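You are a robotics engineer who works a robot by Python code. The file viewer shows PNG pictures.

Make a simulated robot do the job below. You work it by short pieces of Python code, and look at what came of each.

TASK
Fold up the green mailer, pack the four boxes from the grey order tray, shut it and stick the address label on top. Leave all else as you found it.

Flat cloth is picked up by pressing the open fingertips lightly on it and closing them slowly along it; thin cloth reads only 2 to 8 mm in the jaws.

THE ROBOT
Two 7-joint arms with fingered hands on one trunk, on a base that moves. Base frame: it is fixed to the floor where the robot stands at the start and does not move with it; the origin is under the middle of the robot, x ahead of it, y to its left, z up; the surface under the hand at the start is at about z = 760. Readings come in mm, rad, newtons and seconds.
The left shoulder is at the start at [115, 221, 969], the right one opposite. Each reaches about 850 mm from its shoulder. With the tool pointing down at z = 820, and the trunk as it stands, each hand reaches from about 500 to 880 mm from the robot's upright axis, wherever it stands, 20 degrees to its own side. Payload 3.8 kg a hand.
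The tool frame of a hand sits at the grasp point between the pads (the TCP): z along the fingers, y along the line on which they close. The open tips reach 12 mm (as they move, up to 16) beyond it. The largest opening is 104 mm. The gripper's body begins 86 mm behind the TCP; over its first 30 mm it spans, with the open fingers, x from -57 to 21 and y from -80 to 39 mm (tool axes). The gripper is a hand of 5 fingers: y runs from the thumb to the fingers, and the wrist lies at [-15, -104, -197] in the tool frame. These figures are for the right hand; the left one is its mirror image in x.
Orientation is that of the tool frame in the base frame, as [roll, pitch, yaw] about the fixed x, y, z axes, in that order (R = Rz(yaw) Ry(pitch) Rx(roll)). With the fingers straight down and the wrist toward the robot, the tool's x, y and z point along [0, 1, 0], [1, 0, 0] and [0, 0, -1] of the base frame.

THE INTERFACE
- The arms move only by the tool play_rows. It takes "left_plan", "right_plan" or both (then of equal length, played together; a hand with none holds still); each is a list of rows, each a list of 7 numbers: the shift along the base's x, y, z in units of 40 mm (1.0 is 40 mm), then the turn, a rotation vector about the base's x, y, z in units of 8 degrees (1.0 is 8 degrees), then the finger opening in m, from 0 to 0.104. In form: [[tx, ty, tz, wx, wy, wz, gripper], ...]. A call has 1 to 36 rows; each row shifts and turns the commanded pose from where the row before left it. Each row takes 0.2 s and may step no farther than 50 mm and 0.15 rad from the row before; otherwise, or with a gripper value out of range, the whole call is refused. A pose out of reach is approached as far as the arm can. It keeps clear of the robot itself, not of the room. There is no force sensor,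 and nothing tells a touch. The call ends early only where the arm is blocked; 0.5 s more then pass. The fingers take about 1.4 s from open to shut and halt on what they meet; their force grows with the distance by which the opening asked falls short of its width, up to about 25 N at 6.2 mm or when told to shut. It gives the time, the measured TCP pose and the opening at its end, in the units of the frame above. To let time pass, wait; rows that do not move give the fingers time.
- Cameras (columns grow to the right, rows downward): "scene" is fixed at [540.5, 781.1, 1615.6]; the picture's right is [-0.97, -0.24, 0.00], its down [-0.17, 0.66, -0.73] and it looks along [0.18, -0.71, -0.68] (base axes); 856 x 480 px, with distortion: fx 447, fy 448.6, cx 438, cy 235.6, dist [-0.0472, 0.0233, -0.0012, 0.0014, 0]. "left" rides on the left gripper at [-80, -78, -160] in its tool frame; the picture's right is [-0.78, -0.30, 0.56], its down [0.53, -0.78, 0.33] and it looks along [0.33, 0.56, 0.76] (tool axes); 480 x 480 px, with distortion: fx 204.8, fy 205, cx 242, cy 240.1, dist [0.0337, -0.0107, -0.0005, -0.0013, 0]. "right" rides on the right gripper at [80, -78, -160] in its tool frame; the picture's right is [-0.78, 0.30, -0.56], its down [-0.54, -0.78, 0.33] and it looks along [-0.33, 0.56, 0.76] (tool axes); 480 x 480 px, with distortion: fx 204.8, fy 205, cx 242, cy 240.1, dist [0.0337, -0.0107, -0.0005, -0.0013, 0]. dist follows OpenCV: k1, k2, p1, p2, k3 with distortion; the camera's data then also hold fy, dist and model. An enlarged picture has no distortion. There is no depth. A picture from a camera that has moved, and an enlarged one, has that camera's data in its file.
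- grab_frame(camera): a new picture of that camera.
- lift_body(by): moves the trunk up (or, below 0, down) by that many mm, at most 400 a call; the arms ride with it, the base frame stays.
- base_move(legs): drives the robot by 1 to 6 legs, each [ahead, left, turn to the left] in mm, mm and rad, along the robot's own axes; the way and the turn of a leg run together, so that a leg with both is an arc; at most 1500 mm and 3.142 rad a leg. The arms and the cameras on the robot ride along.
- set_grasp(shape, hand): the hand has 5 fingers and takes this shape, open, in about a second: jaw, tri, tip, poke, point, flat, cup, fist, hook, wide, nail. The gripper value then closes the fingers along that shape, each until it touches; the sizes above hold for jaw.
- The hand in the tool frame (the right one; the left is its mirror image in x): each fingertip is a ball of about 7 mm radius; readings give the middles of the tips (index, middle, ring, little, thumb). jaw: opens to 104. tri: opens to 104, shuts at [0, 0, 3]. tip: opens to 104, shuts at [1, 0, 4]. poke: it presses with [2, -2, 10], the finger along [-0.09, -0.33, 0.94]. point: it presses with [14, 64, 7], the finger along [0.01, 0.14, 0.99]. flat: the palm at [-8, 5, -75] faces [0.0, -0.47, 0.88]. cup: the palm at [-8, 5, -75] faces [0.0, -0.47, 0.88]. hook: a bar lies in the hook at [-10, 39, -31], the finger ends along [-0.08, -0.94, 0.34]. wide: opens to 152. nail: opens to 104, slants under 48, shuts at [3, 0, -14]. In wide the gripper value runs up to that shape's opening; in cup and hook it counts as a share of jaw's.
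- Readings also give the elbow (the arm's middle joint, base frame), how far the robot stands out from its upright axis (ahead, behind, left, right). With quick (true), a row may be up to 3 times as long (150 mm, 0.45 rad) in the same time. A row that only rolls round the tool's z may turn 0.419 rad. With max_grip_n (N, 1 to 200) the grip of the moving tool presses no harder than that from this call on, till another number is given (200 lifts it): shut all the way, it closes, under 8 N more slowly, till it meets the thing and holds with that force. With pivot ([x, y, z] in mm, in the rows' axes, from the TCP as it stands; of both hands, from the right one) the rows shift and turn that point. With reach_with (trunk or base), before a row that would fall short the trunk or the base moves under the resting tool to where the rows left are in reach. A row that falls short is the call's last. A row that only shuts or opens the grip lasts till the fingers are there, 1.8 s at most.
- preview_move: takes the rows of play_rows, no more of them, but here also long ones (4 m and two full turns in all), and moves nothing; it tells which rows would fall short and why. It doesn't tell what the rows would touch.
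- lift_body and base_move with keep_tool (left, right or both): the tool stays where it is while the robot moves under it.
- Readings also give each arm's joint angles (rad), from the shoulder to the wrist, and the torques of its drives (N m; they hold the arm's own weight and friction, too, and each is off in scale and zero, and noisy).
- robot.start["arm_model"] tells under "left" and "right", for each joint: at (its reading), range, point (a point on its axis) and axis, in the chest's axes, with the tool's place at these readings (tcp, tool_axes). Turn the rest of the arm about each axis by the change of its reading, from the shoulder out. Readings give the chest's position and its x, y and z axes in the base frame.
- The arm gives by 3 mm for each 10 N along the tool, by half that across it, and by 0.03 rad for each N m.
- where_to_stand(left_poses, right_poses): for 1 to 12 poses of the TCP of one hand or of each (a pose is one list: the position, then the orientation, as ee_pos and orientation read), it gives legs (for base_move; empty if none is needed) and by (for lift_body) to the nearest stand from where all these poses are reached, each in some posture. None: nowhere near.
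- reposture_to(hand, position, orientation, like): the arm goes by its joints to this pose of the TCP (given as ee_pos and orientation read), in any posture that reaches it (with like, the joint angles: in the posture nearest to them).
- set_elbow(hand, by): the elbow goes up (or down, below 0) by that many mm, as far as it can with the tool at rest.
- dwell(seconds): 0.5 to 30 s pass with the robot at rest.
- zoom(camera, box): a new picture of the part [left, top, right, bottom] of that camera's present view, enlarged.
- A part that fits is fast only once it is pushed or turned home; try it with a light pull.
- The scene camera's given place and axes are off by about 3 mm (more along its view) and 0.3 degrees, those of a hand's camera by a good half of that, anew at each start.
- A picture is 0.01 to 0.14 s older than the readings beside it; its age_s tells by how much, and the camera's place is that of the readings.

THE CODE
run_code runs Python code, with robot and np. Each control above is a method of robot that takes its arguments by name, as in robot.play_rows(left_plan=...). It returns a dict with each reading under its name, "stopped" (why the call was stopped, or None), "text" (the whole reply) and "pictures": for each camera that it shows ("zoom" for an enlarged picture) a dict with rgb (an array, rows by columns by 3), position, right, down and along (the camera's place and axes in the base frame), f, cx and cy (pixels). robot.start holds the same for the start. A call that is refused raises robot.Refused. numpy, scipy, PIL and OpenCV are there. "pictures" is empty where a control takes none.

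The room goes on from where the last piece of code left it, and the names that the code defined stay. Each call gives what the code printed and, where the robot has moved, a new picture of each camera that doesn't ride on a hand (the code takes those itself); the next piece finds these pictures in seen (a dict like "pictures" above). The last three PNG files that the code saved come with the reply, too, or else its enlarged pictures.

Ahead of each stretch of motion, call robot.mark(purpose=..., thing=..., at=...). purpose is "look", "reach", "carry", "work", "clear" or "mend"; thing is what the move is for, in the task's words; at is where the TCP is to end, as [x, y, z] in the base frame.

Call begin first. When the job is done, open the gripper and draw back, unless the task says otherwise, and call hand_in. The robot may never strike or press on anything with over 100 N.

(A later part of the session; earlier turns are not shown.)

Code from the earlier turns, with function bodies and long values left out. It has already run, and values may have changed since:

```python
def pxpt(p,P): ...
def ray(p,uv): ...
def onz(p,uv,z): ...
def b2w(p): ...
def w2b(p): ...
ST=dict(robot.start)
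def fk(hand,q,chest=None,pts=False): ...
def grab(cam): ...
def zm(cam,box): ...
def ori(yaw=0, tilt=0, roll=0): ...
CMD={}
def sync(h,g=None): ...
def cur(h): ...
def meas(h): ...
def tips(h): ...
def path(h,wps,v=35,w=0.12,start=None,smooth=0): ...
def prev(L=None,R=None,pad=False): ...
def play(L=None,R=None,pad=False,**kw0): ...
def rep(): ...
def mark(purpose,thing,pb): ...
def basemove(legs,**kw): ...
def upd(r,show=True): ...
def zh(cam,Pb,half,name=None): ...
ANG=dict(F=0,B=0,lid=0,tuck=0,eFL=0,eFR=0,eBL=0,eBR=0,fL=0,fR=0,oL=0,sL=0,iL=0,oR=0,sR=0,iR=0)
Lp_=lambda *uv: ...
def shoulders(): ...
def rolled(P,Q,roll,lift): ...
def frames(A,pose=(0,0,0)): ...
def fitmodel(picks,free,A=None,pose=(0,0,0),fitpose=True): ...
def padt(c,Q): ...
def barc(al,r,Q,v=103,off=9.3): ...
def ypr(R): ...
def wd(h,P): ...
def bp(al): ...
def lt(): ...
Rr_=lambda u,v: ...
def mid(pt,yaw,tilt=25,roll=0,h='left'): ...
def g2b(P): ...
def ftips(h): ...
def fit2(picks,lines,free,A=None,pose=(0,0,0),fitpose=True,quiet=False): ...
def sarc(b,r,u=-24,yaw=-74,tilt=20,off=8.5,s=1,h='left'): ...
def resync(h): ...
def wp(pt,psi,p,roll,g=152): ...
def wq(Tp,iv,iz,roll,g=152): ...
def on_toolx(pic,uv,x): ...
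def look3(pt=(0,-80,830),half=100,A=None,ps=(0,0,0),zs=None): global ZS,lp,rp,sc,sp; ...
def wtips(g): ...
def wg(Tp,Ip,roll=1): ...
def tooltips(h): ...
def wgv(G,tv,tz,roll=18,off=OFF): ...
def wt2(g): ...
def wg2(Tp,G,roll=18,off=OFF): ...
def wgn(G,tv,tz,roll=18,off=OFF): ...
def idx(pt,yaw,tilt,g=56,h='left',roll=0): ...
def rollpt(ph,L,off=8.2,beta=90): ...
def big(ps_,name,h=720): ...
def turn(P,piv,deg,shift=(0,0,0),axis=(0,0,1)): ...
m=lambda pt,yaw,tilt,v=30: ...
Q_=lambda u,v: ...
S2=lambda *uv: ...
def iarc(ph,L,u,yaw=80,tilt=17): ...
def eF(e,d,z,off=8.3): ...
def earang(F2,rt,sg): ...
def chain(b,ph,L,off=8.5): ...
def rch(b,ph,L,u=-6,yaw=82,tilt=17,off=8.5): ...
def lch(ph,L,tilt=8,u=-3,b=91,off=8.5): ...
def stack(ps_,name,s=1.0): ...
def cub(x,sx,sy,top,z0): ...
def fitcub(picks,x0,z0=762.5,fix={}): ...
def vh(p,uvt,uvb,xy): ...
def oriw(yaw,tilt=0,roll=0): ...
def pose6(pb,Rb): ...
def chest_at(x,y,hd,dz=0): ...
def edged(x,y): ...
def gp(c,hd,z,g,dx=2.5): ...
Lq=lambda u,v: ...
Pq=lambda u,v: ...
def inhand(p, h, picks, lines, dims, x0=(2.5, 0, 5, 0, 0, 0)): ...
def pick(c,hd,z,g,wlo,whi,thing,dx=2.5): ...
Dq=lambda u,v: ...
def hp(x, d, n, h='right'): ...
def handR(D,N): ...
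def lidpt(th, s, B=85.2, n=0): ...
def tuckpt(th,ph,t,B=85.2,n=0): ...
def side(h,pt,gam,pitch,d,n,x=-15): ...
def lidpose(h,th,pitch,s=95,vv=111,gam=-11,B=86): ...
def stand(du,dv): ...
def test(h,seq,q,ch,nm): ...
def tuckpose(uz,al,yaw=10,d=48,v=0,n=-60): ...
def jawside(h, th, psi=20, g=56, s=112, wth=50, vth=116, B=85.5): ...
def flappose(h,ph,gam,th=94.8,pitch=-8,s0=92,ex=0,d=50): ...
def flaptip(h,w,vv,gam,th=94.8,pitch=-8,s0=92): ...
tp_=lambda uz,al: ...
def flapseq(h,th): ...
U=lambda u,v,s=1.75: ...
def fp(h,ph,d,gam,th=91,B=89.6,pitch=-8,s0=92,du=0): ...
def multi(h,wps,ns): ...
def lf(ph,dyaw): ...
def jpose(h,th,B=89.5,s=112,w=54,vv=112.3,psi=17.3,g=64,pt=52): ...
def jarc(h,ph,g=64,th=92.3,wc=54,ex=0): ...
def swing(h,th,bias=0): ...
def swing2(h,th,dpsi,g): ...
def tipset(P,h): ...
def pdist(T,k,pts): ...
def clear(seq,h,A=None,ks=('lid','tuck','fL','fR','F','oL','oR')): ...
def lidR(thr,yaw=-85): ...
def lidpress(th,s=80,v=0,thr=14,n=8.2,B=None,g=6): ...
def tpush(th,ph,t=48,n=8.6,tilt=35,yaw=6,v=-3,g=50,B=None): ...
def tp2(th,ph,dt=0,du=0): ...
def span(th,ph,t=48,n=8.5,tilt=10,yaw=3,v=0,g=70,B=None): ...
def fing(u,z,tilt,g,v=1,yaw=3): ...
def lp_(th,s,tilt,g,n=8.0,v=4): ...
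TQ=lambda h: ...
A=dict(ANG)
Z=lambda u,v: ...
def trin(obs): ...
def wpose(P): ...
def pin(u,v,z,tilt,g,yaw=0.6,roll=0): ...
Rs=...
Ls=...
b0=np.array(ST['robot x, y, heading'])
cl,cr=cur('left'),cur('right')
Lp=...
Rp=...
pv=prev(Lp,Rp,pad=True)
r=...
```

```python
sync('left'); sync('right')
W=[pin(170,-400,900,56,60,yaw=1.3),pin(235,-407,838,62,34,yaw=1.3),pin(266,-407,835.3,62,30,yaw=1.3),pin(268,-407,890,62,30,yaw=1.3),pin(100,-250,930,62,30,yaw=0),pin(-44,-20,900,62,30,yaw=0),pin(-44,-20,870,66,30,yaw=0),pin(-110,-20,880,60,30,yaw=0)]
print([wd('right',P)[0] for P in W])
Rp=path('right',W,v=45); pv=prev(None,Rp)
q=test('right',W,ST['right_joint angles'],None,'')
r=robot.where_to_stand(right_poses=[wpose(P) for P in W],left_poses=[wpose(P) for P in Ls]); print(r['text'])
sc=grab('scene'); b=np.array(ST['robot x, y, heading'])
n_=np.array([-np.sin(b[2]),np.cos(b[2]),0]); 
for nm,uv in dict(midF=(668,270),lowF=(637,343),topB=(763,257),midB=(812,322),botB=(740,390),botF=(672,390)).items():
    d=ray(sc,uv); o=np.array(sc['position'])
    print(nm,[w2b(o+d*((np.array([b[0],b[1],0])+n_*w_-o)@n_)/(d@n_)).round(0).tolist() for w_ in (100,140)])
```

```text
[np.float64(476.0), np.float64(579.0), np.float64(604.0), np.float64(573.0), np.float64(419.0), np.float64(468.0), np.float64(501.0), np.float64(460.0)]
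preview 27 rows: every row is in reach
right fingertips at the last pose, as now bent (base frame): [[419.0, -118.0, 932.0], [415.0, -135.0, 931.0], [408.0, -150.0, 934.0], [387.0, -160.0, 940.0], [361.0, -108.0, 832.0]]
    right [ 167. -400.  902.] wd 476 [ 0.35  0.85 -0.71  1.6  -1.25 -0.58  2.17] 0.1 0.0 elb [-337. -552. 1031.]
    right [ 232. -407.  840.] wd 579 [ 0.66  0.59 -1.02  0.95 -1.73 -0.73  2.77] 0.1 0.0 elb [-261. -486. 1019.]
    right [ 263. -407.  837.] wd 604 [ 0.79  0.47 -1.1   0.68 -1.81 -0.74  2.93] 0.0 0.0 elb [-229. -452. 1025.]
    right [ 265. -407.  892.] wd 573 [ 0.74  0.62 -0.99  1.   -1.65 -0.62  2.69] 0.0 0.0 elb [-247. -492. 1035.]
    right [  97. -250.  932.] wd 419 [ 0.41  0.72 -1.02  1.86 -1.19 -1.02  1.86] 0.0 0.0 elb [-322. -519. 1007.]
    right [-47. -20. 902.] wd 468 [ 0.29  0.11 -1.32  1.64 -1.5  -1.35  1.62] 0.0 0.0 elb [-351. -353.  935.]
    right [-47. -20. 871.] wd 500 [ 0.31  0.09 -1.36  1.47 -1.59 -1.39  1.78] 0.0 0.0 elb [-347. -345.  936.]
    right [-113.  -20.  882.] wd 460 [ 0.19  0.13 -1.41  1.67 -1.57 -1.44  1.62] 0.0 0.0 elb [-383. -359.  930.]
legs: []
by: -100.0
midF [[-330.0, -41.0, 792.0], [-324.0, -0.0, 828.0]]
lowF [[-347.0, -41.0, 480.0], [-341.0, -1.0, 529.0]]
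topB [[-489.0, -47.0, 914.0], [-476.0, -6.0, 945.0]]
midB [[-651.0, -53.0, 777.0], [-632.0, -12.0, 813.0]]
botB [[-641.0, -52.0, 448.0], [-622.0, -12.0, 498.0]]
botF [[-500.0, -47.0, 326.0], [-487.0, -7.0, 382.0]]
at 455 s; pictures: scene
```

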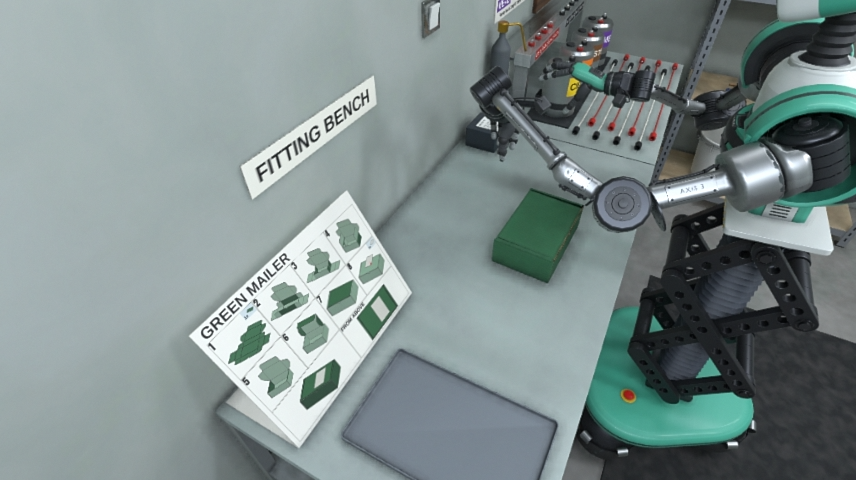

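```python
r=robot.set_grasp(shape='tri',hand='right'); upd(r,show=False); CMD['right'][2]=0.104
print(ST['right_fingertips'],ST['right_width']); sync('right',0.104)
W=[pin(170,-392,900,56,50,yaw=1.3),pin(222,-406,839,62,32,yaw=1.3)+(30,)]
Rp=path('right',W,v=42,smooth=1); pv=prev(None,Rp)
if 'fall short' not in pv['text']:
    mark('reach','address label',W[-1][0])
    play(None,Rp)
    print(ST['right_fingertips']); print(tips('right').round(1))
    zs=zm('scene',[455,95,555,165]); zr2=zh('right',(280,-407,835),70); zl2=zh('left',(250,-407,835),40)
    big([zs],'z1.png',960); big([zl2,zr2],'z2.png',840)
```

```text
[[8.5, 58.1, 2.5], [-9.4, 59.5, 4.7], [-25.0, -6.6, -49.8], [-36.1, -10.2, -56.2], [0.4, -59.2, 1.1]] 95.8
preview 8 rows: every row is in reach
right fingertips at the last pose, as now bent (base frame): [[630.0, -573.0, 896.0], [627.0, -591.0, 897.0], [546.0, -587.0, 863.0], [537.0, -598.0, 865.0], [574.0, -569.0, 794.0]]
t 457.7
  left [ 109.4   25.3 1033.3] err [ 2.5  6.1 -5.9] [-0.5  1.   0.9] w 40.1 q [ 1.13  0.48 -0.57  1.26  1.43 -1.71 -0.97] elbow [-209.  204. 1114.]
  right [ 213.2 -404.2  844.2] err [-5.7  1.9  3.6] [ 0.  -0.9  0.3] w 35.5 q [ 0.39  0.55 -0.62  1.17 -1.98 -0.62  2.68] elbow [-328. -500.  983.]
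[[8.4, 22.5, 4.0], [-8.9, 24.2, 3.9], [-25.0, -8.5, -55.7], [-35.8, -8.0, -61.6], [0.1, -25.6, 2.7]]
[[ 226.7 -395.4  862.4]
 [ 227.9 -412.6  864. ]
 [ 160.4 -430.6  862. ]
 [ 155.7 -441.6  865.1]
 [ 203.9 -404.3  820.2]]
at 458 s; pictures: scene, z1.png, z2.png
```

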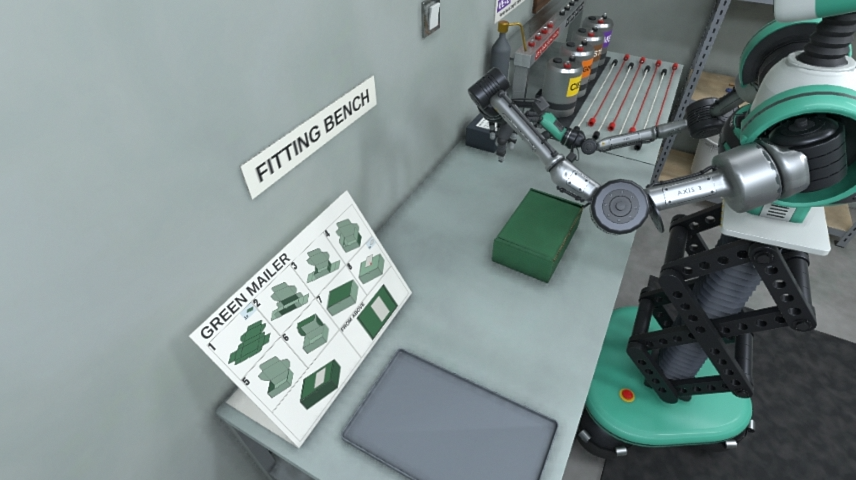

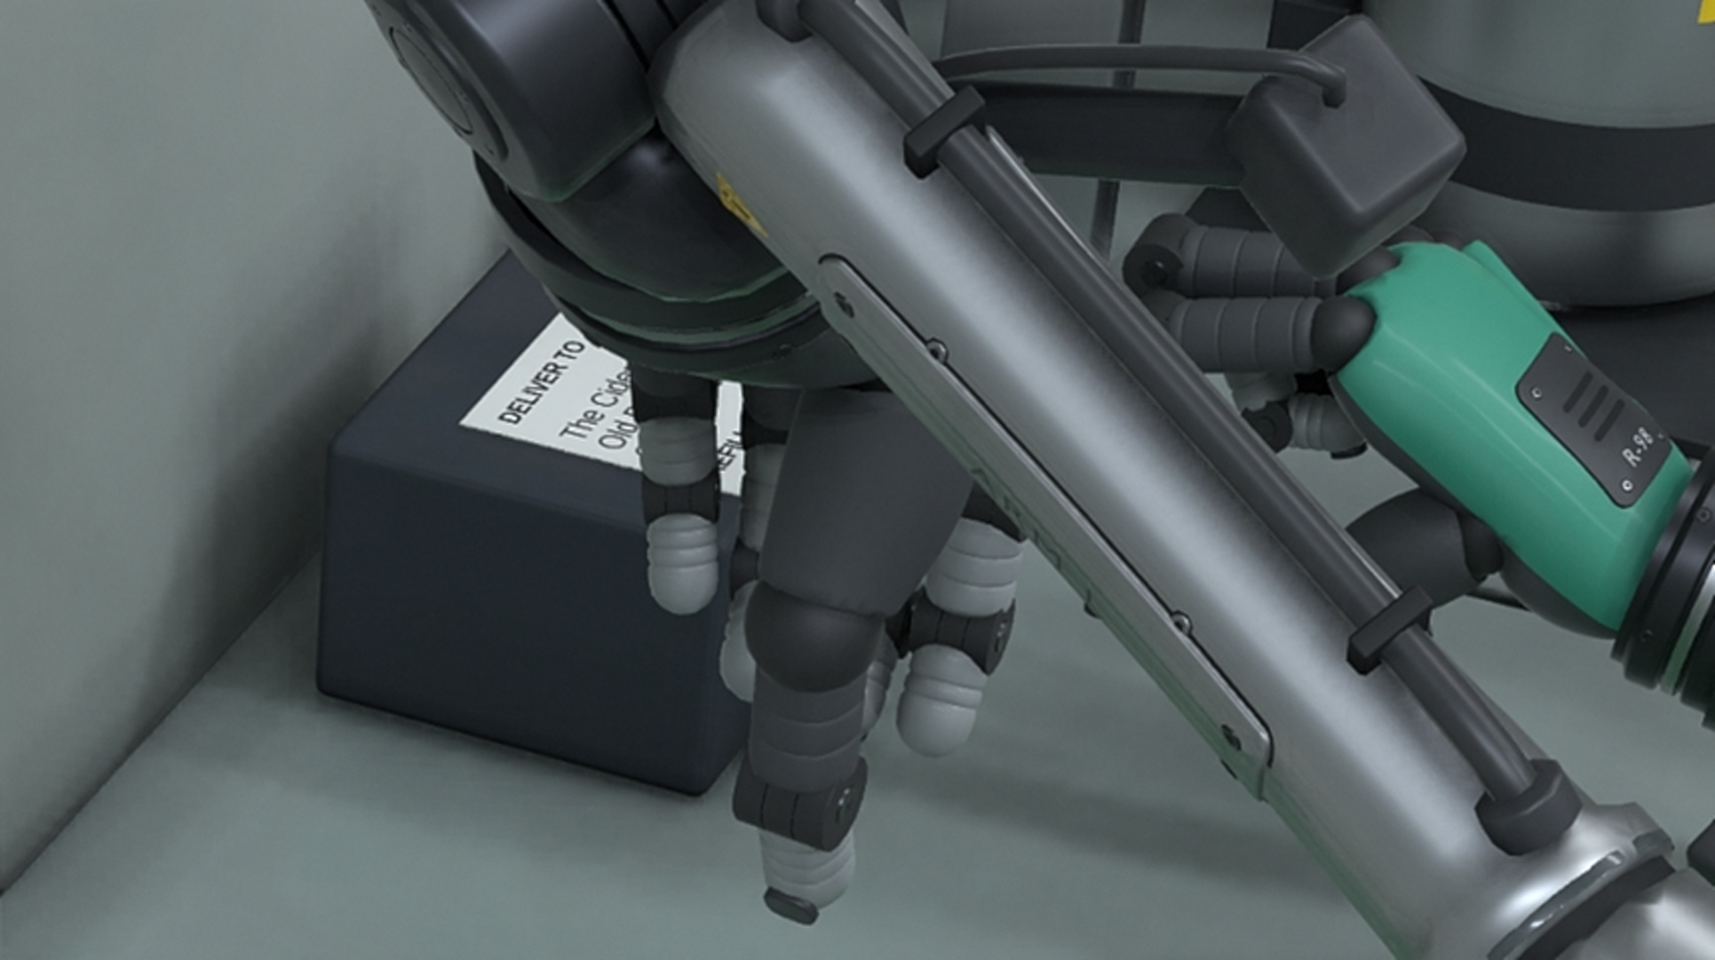

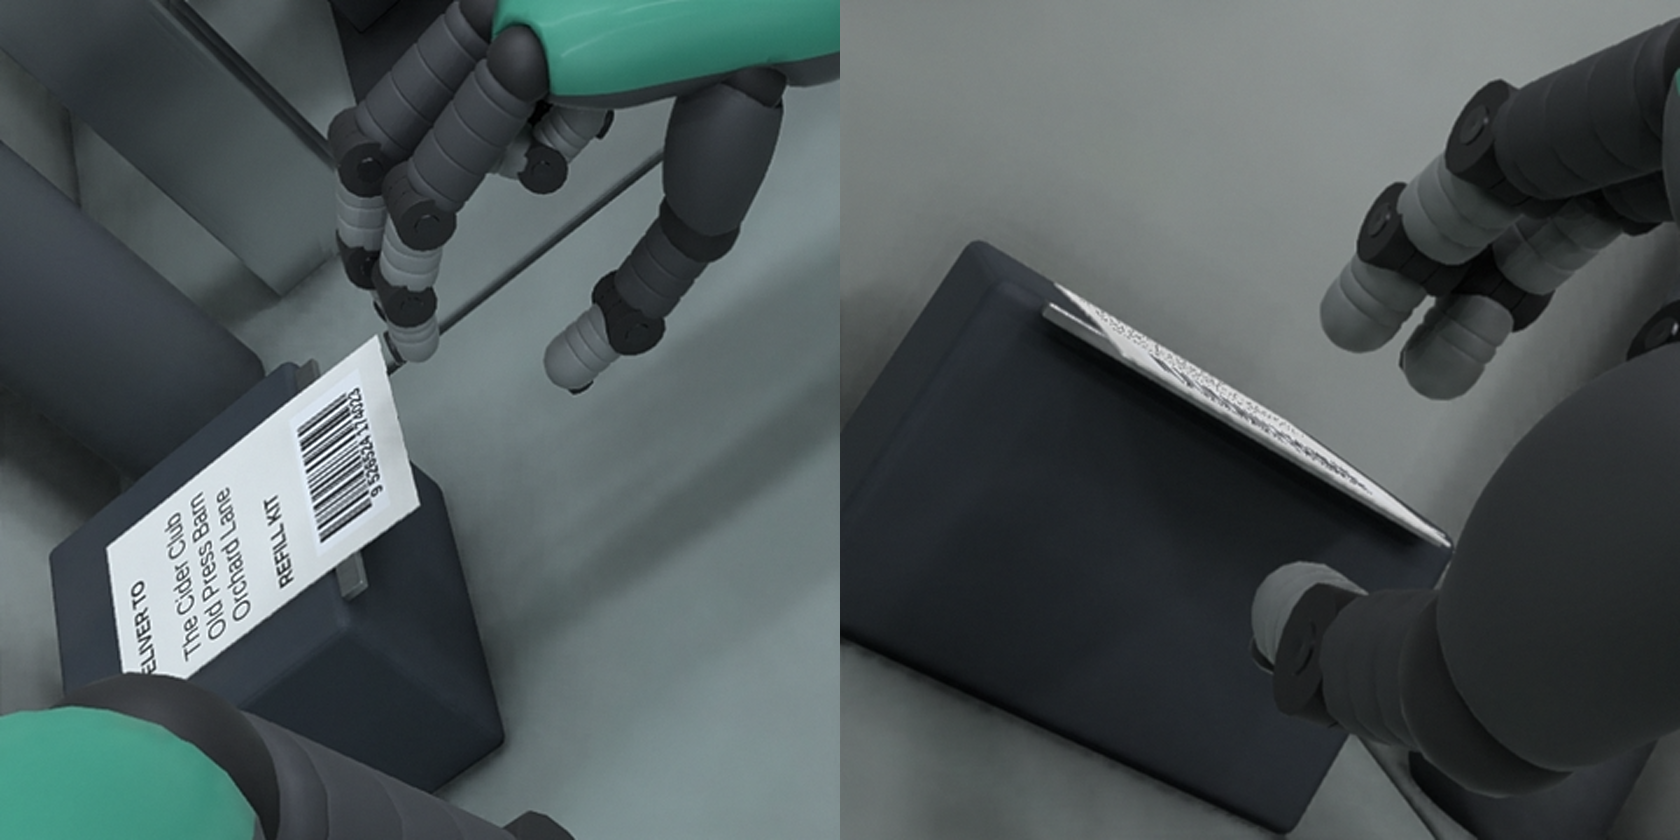

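```python
r=robot.grab_frame(camera='right'); upd(r,show=False); rep(); print(shoulders()); print(tips('right').round(1)); print(ftips('right').round(1))
zr3=zh('right',(280,-407,835),70); zl3=zh('left',(250,-407,835),40)
print(np.abs(zr3['rgb'].astype(float)-zr2['rgb']).mean(),np.abs(zl3['rgb'].astype(float)-zl2['rgb']).mean())
for nm,uv in dict(nearL=(420,508),nearR=(379,336),farR=(106,546),barL=(365,591)).items(): print(nm,w2b(onz(zl2,U(*uv),835.3)).round(1))
# fingertips as seen by the left camera against the readings
T=tips('right'); print(((pxpt(zl2,b2w(T))+.5)*1.75-.5).round(0)); print(((pxpt(zr2,b2w(T))+.5)*1.75-.5).round(0)+[840,0])
LBb=np.array([(252.3,-368.7,835.3),(255.2,-445,835.3),(370.5,-443,835.3),(367.8,-367.5,835.3)])
print(((pxpt(zr2,b2w(LBb))+.5)*1.75-.5).round(0)+[840,0])
big([zl3,zr3],'z2.png',840)
```

```text
t 457.7
  left [ 109.4   25.3 1033.3] err [ 2.5  6.1 -5.9] [-0.5  1.   0.9] w 40.1 q [ 1.13  0.48 -0.57  1.26  1.43 -1.71 -0.97] elbow [-209.  204. 1114.]
  right [ 213.2 -404.2  844.2] err [-5.7  1.9  3.6] [ 0.  -0.9  0.3] w 35.5 q [ 0.39  0.55 -0.62  1.17 -1.98 -0.62  2.68] elbow [-328. -500.  983.]
[array([-426.,   99., 1211.]), array([-413., -343., 1221.])]
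[[ 226.7 -395.4  862.4]
 [ 227.9 -412.6  864. ]
 [ 160.4 -430.6  862. ]
 [ 155.7 -441.6  865.1]
 [ 203.9 -404.3  820.2]]
[[ 226.3 -393.7  865. ]
 [ 227.9 -410.9  866. ]
 [ 161.3 -429.1  865. ]
 [ 155.  -440.2  868. ]
 [ 203.  -403.2  822. ]]
10.524714988425925 4.549178240740741
nearL [ 254.5 -371.3  835.3]
nearR [ 256.6 -447.7  835.3]
farR [ 372.4 -447.2  835.3]
barL [ 277.7 -355.8  835.3]
[[420. 337.]
 [404. 295.]
 [589. 112.]
 [589.  69.]
 [573. 360.]]
[[1363.  311.]
 [1445.  354.]
 [1747.  514.]
 [1842.  542.]
 [1310.  602.]]
[[1118.  348.]
 [1446.  541.]
 [1289.  424.]
 [1060.  287.]]
at 458 s; pictures: scene, z2.png
```

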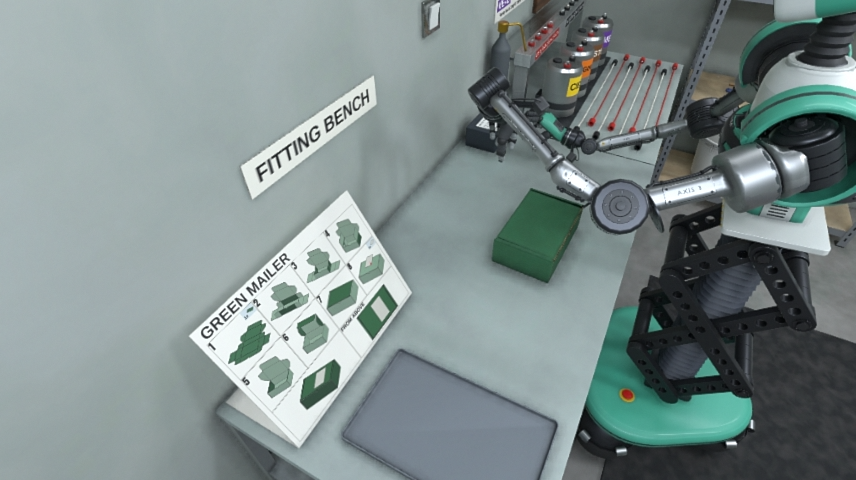

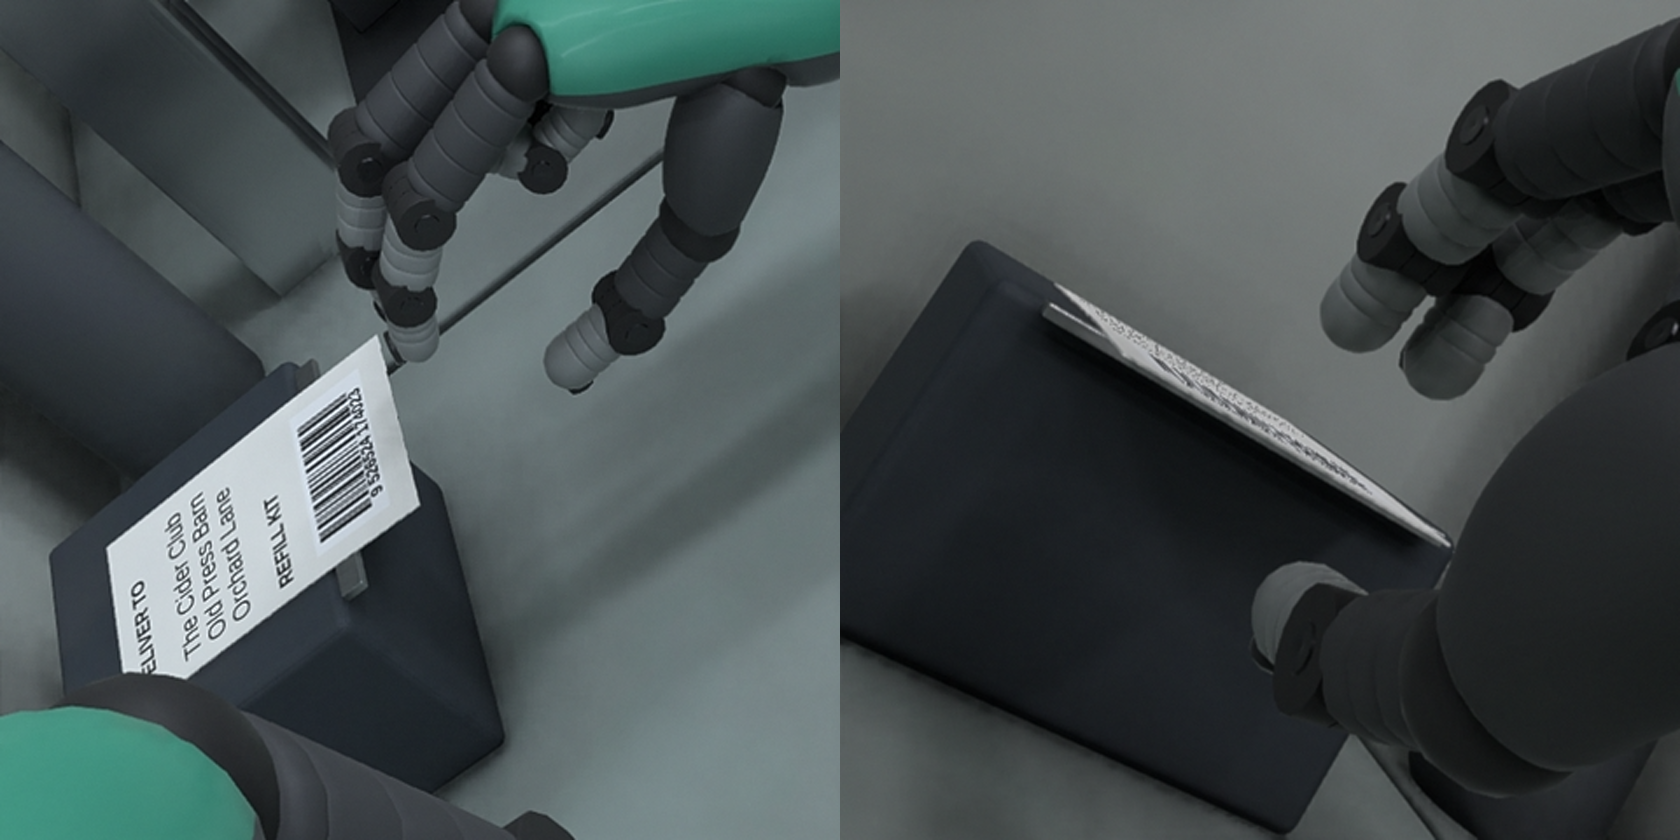

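```python
sync('right',0.032); sync('left',0.04)
P=pin(266,-408,835.5,63,24,yaw=1.3)
Rp=multi('right',[pin(242,-407,836.5,63,28,yaw=1.3),P],[1,2]); pv=prev(None,Rp)
if 'fall short' not in pv['text']:
    mark('reach','address label',P[0])
    play(None,Rp)
    print(ST['right_fingertips']); T=tips('right'); print(T.round(1)); print('mid',((T[0]+T[1])/4+T[4]/2).round(1))
    zr3=zh('right',(270,-407,835),70); zl3=zh('left',(260,-407,835),30); big([zl3,zr3],'z2.png',840)
```

```text
preview 3 rows: every row is in reach
right fingertips at the last pose, as now bent (base frame): [[662.0, -587.0, 858.0], [658.0, -604.0, 859.0], [589.0, -603.0, 858.0], [581.0, -612.0, 861.0], [637.0, -590.0, 815.0]]
t 459.0
  left [ 108.9   24.  1036.5] err [-0.5 -1.3  3.2] [-0.  -0.3 -0.5] w 40.1 q [ 1.14  0.48 -0.57  1.26  1.43 -1.71 -0.97] elbow [-209.  204. 1114.]
  right [ 260.  -415.3  831.4] err [-2.9 -7.2 -5.7] [-0.5  0.6 -0.7] w 23.0 q [ 0.62  0.45 -0.75  0.82 -2.06 -0.66  2.85] elbow [-268. -468.  999.]
[[8.6, 19.1, 4.0], [-9.4, 19.3, 4.0], [-24.8, -6.7, -56.1], [-35.8, -8.0, -61.6], [-0.1, -19.3, 2.8]]
[[ 272.3 -406.5  846.4]
 [ 272.6 -424.5  846.7]
 [ 207.4 -440.5  851.7]
 [ 202.  -451.5  853.2]
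 [ 253.5 -415.6  813. ]]
mid [ 263.  -415.6  829.8]
at 459 s; pictures: scene, z2.png
```

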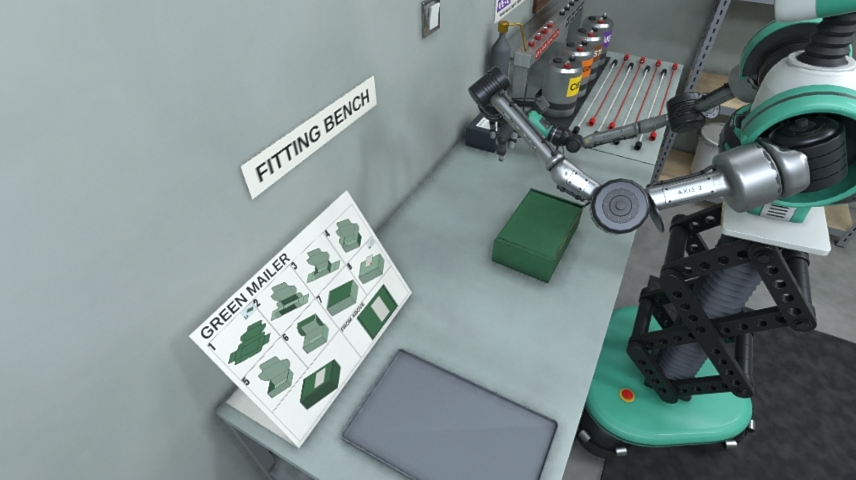

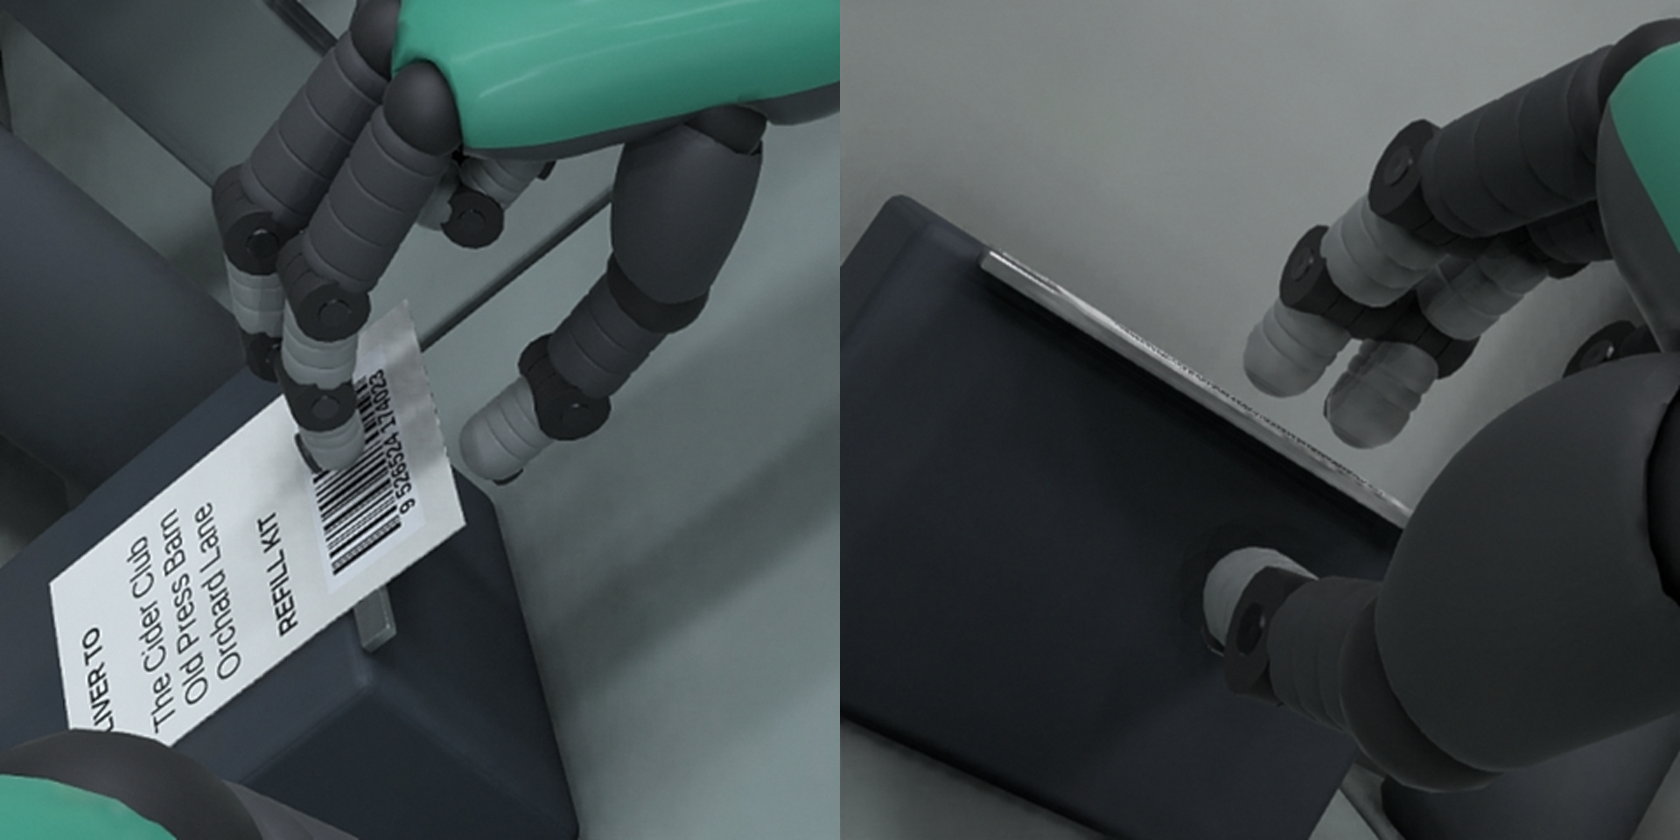

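```python
print((ftips('right')-tips('right')).round(1)); print(TQ('right'), shoulders(), ST['chest position'], ST['robot x, y, heading'])
print(wd('right',(*meas('right'),0)))
pv=prev(None,multi('right',[pin(270,-401,842,63,24,yaw=2)],[1]))
print(pv['text'])
```

```text
[[1.6 9.2 7.6]
 [2.2 8.7 7.3]
 [2.5 8.  7.3]
 [2.5 8.3 7.8]
 [2.2 9.2 7. ]]
[ 1.756e+01  2.710e+00  3.610e+00  4.760e+00 -2.200e-01 -1.310e+00
  1.000e-02] [array([-427.,  100., 1211.]), array([-414., -342., 1221.])] [30.3, -153.1, 1228.2] [4.5, -146.8, -0.229]
(np.float64(604.0), array([  37., -433.,  831.]))
preview 1 rows: every row is in reach
right fingertips at the last pose, as now bent (base frame): [[666.0, -580.0, 861.0], [662.0, -598.0, 861.0], [595.0, -598.0, 865.0], [586.0, -607.0, 867.0], [646.0, -585.0, 827.0]]
every row is in reach
right fingertips at the last pose, as now bent (base frame): [[666.0, -580.0, 861.0], [662.0, -598.0, 861.0], [595.0, -598.0, 865.0], [586.0, -607.0, 867.0], [646.0, -585.0, 827.0]]
at 459 s; pictures: scene
```

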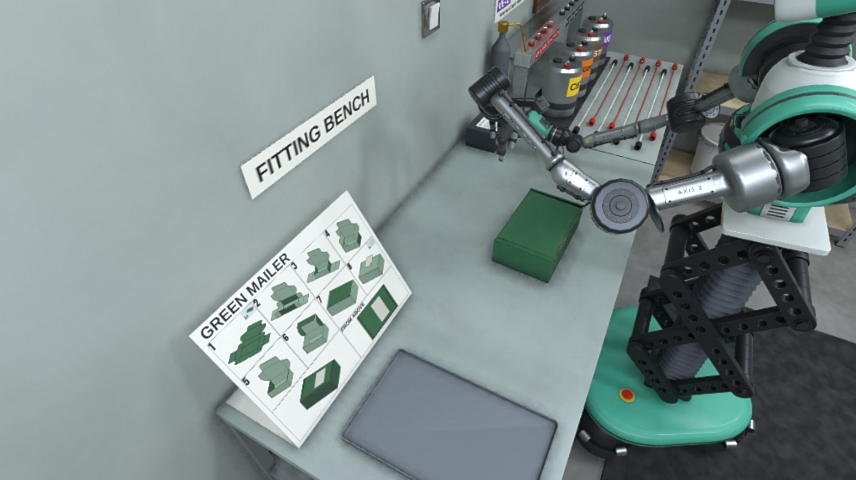

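```python
sync('right',0.024)
P=pin(266.5,-408,835.5,63,20,yaw=1.3)
play(None,multi('right',[P],[1]))
T=tips('right'); mid=(T[0]+T[1])/4+T[4]/2; print(T.round(1),mid.round(1))
if np.all(np.abs(mid-[266.5,-408,835.5])<[3,6,3]):
    c=cur('right'); mark('work','address label',c[0])
    play(None,[(c[0],c[1],0)]*2,max_grip_n=10)
    print(ST['right_fingertips']); T=tips('right'); print(T.round(1))
zr3=zh('right',(270,-407,835),70); zl3=zh('left',(280,-407,835),30); big([zl3,zr3],'z2.png',840)
```

```text
t 459.7
  left [ 108.7   24.1 1036.2] err [-0.7 -1.1  2.9] [-0.  -0.3 -0.5] w 40.1 q [ 1.14  0.48 -0.57  1.26  1.43 -1.71 -0.97] elbow [-209.  204. 1114.]
  right [ 266.7 -409.7  839. ] err [ 3.4 -1.7  1.9] [-0.3 -0.3  0.2] w 19.3 q [ 0.66  0.47 -0.83  0.82 -2.   -0.69  2.85] elbow [-263. -471. 1007.]
[[ 277.8 -400.8  851.5]
 [ 278.5 -418.1  852.2]
 [ 214.3 -435.9  858.4]
 [ 209.1 -447.   859.7]
 [ 261.  -409.8  823.6]] [ 269.6 -409.6  837.7]
at 460 s; pictures: scene, z2.png
```

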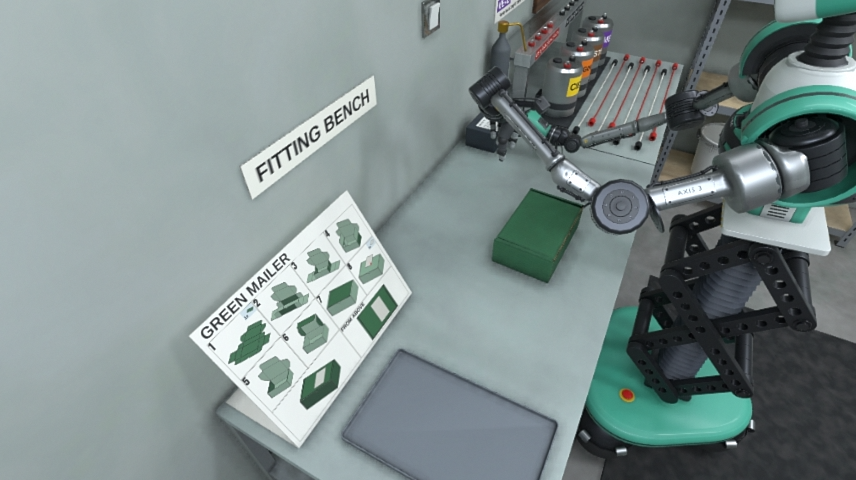

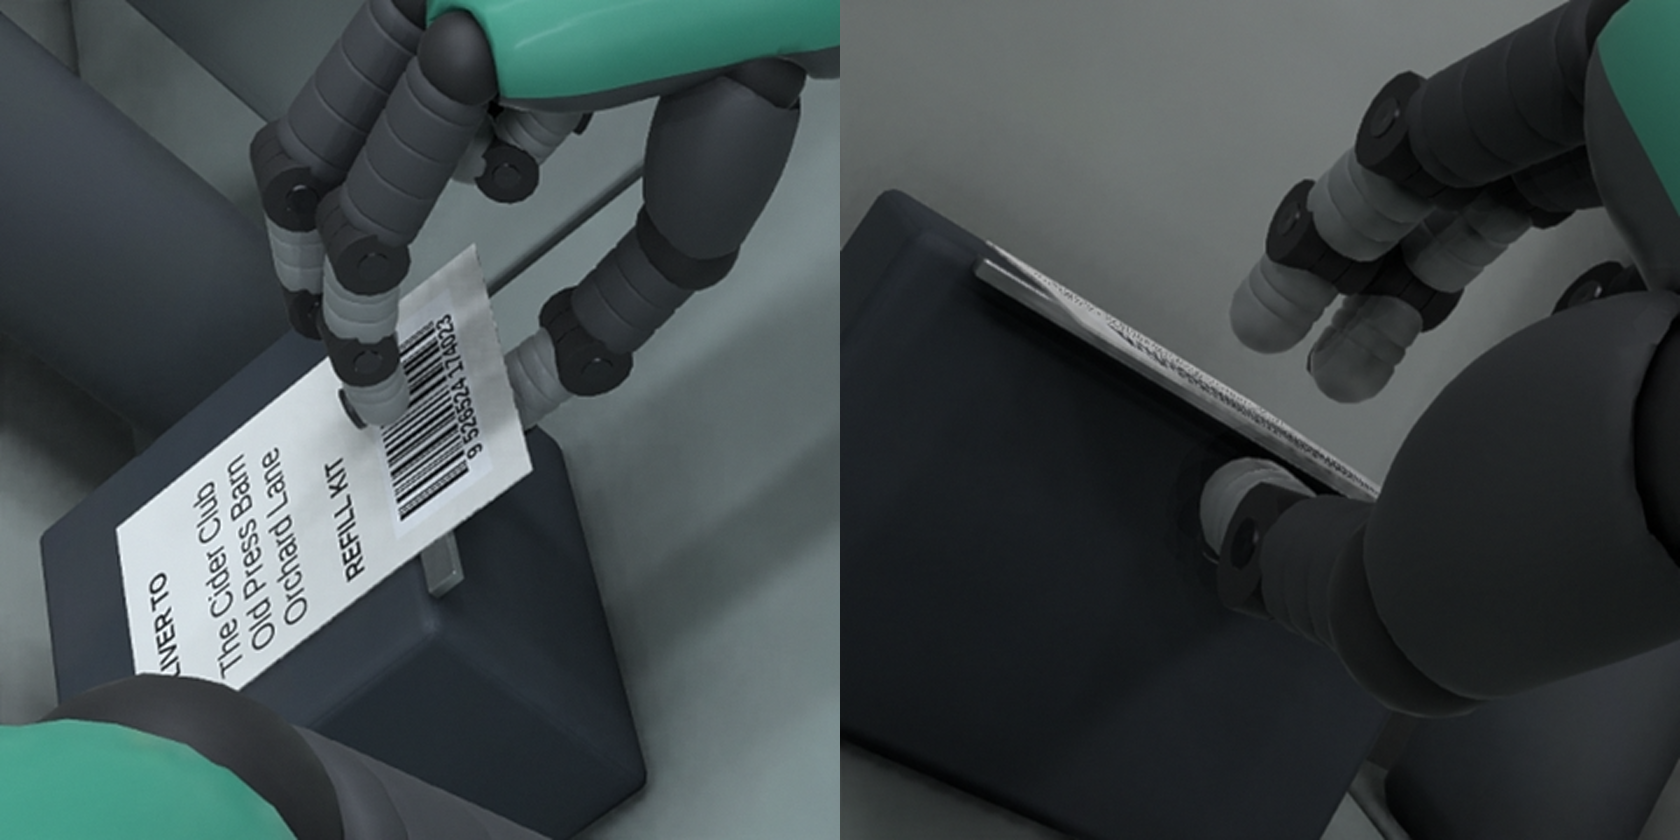

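```python
c=cur('right'); mark('work','address label',c[0])
play(None,[(c[0],c[1],0)]*2,max_grip_n=10)
print(ST['right_fingertips']); T=tips('right'); print(T.round(1))
zr3=zh('right',(290,-407,835),70); zl3=zh('left',(290,-407,835),30); big([zl3,zr3],'z2.png',840)
```

```text
t 461.2
  left [ 107.3   22.7 1036.8] err [-2.1 -2.5  3.5] [-0.  -0.3 -0.5] w 40.1 q [ 1.14  0.48 -0.57  1.26  1.43 -1.71 -0.97] elbow [-208.  204. 1116.]
  right [ 265.5 -407.4  840. ] err [2.1 0.7 2.9] [ 0.1 -0.5  0.2] w 0.2 q [ 0.65  0.47 -0.83  0.82 -2.   -0.69  2.85] elbow [-264. -474. 1009.]
[[8.2, 5.5, 3.3], [-9.3, 4.9, 2.3], [-24.9, -7.1, -59.3], [-36.3, -7.6, -65.4], [0.7, -6.9, 2.2]]
[[ 270.7 -399.   843.5]
 [ 270.  -416.6  843.3]
 [ 209.9 -433.8  860.1]
 [ 204.6 -445.4  862.4]
 [ 264.3 -406.7  832.8]]
at 461 s; pictures: scene, z2.png
```

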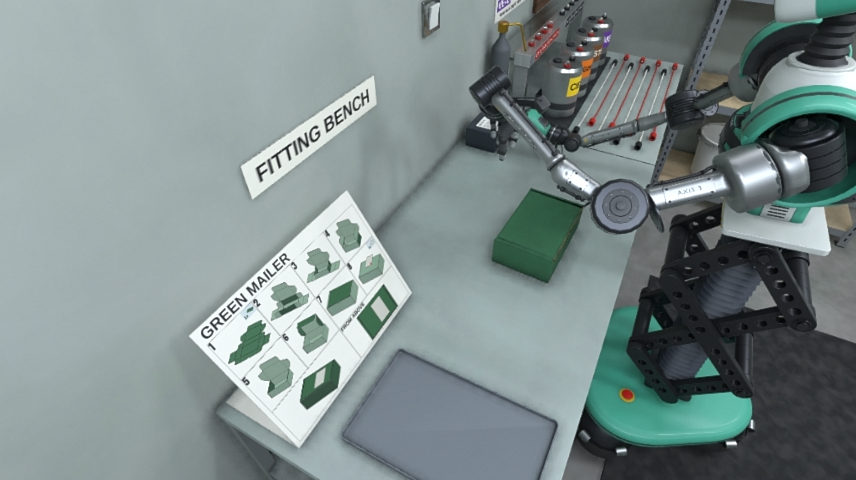

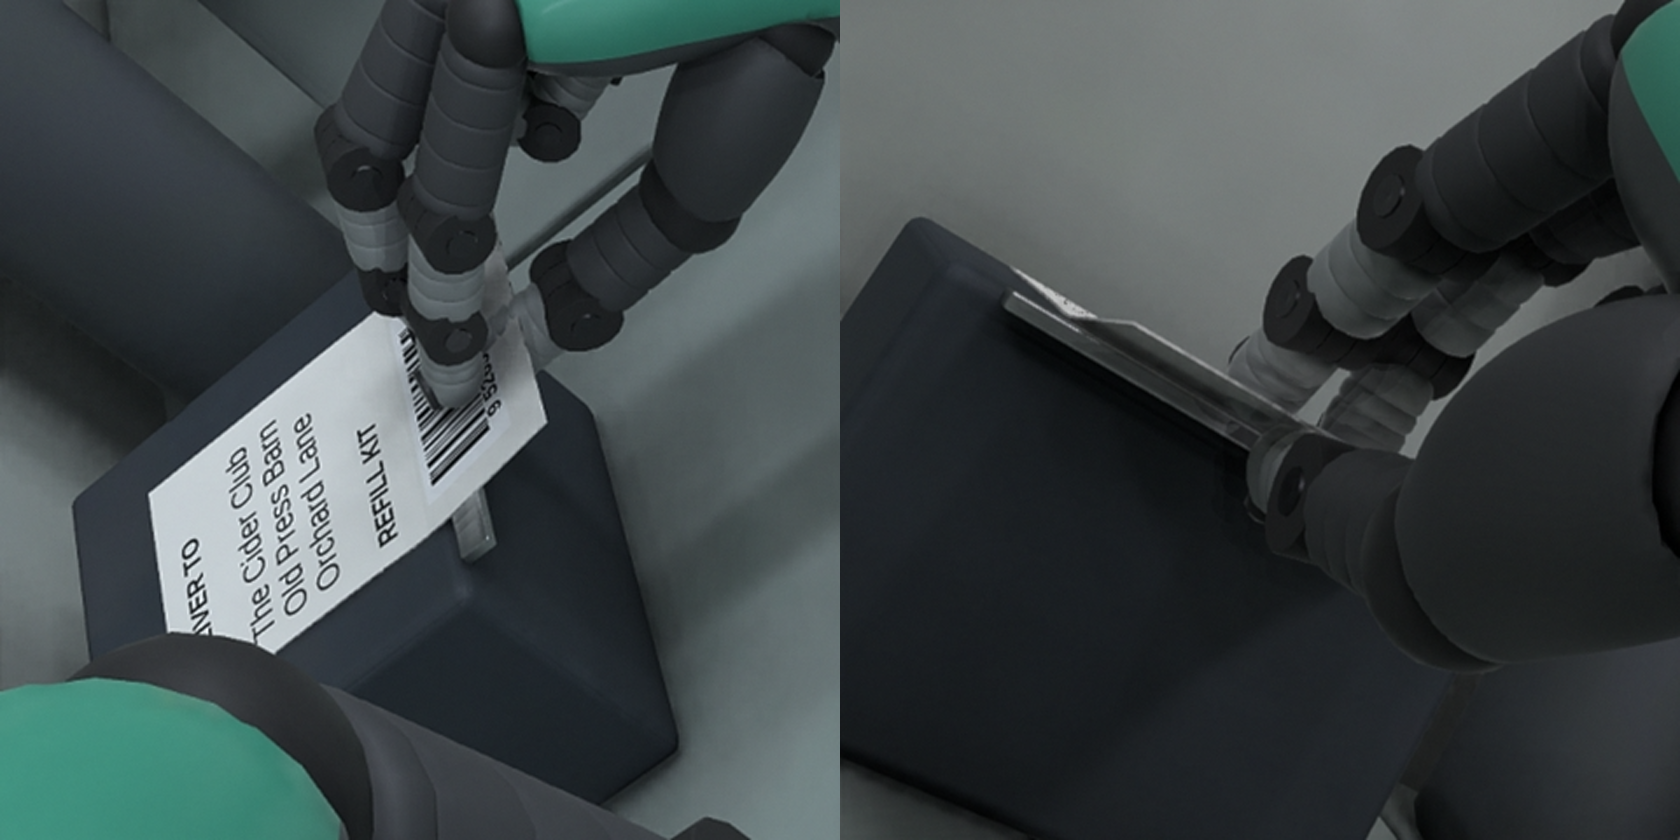

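```python
c=cur('right')
Rp=multi('right',[(c[0]+[3,0,12],c[1],0),(c[0]+[11,0,36],c[1],0)],[2,3])
mark('work','address label',Rp[-1][0])
play(None,Rp)
print(ST['right_fingertips']); T=tips('right'); print(T.round(1))
zr3=zh('right',(310,-407,850),70); zl3=zh('left',(300,-407,850),34); big([zl3,zr3],'z2.png',840)
zs=zm('scene',[455,95,555,165]); big([zs],'z1.png',600)
```

```text
t 463.8
  left [ 106.9   22.7 1038.8] err [-2.5 -2.6  5.5] [ 0.2 -1.  -0.6] w 40.1 q [ 1.14  0.48 -0.57  1.28  1.43 -1.71 -0.96] elbow [-211.  205. 1112.]
  right [ 276.3 -398.9  880.4] err [1.9 9.1 7.3] [ 0.3 -0.5  0.6] w 0.2 q [ 0.64  0.51 -0.75  0.99 -1.91 -0.58  2.71] elbow [-269. -489. 1012.]
[[8.7, 3.9, 3.8], [-8.2, 4.8, 3.2], [-24.5, -3.5, -66.2], [-36.9, -5.2, -70.7], [-0.9, -6.3, 1.9]]
[[ 281.2 -390.1  882.2]
 [ 281.6 -407.   883.2]
 [ 216.4 -425.5  906.7]
 [ 212.  -438.1  907.1]
 [ 275.2 -399.8  873.9]]
at 464 s; pictures: scene, z2.png, z1.png
```

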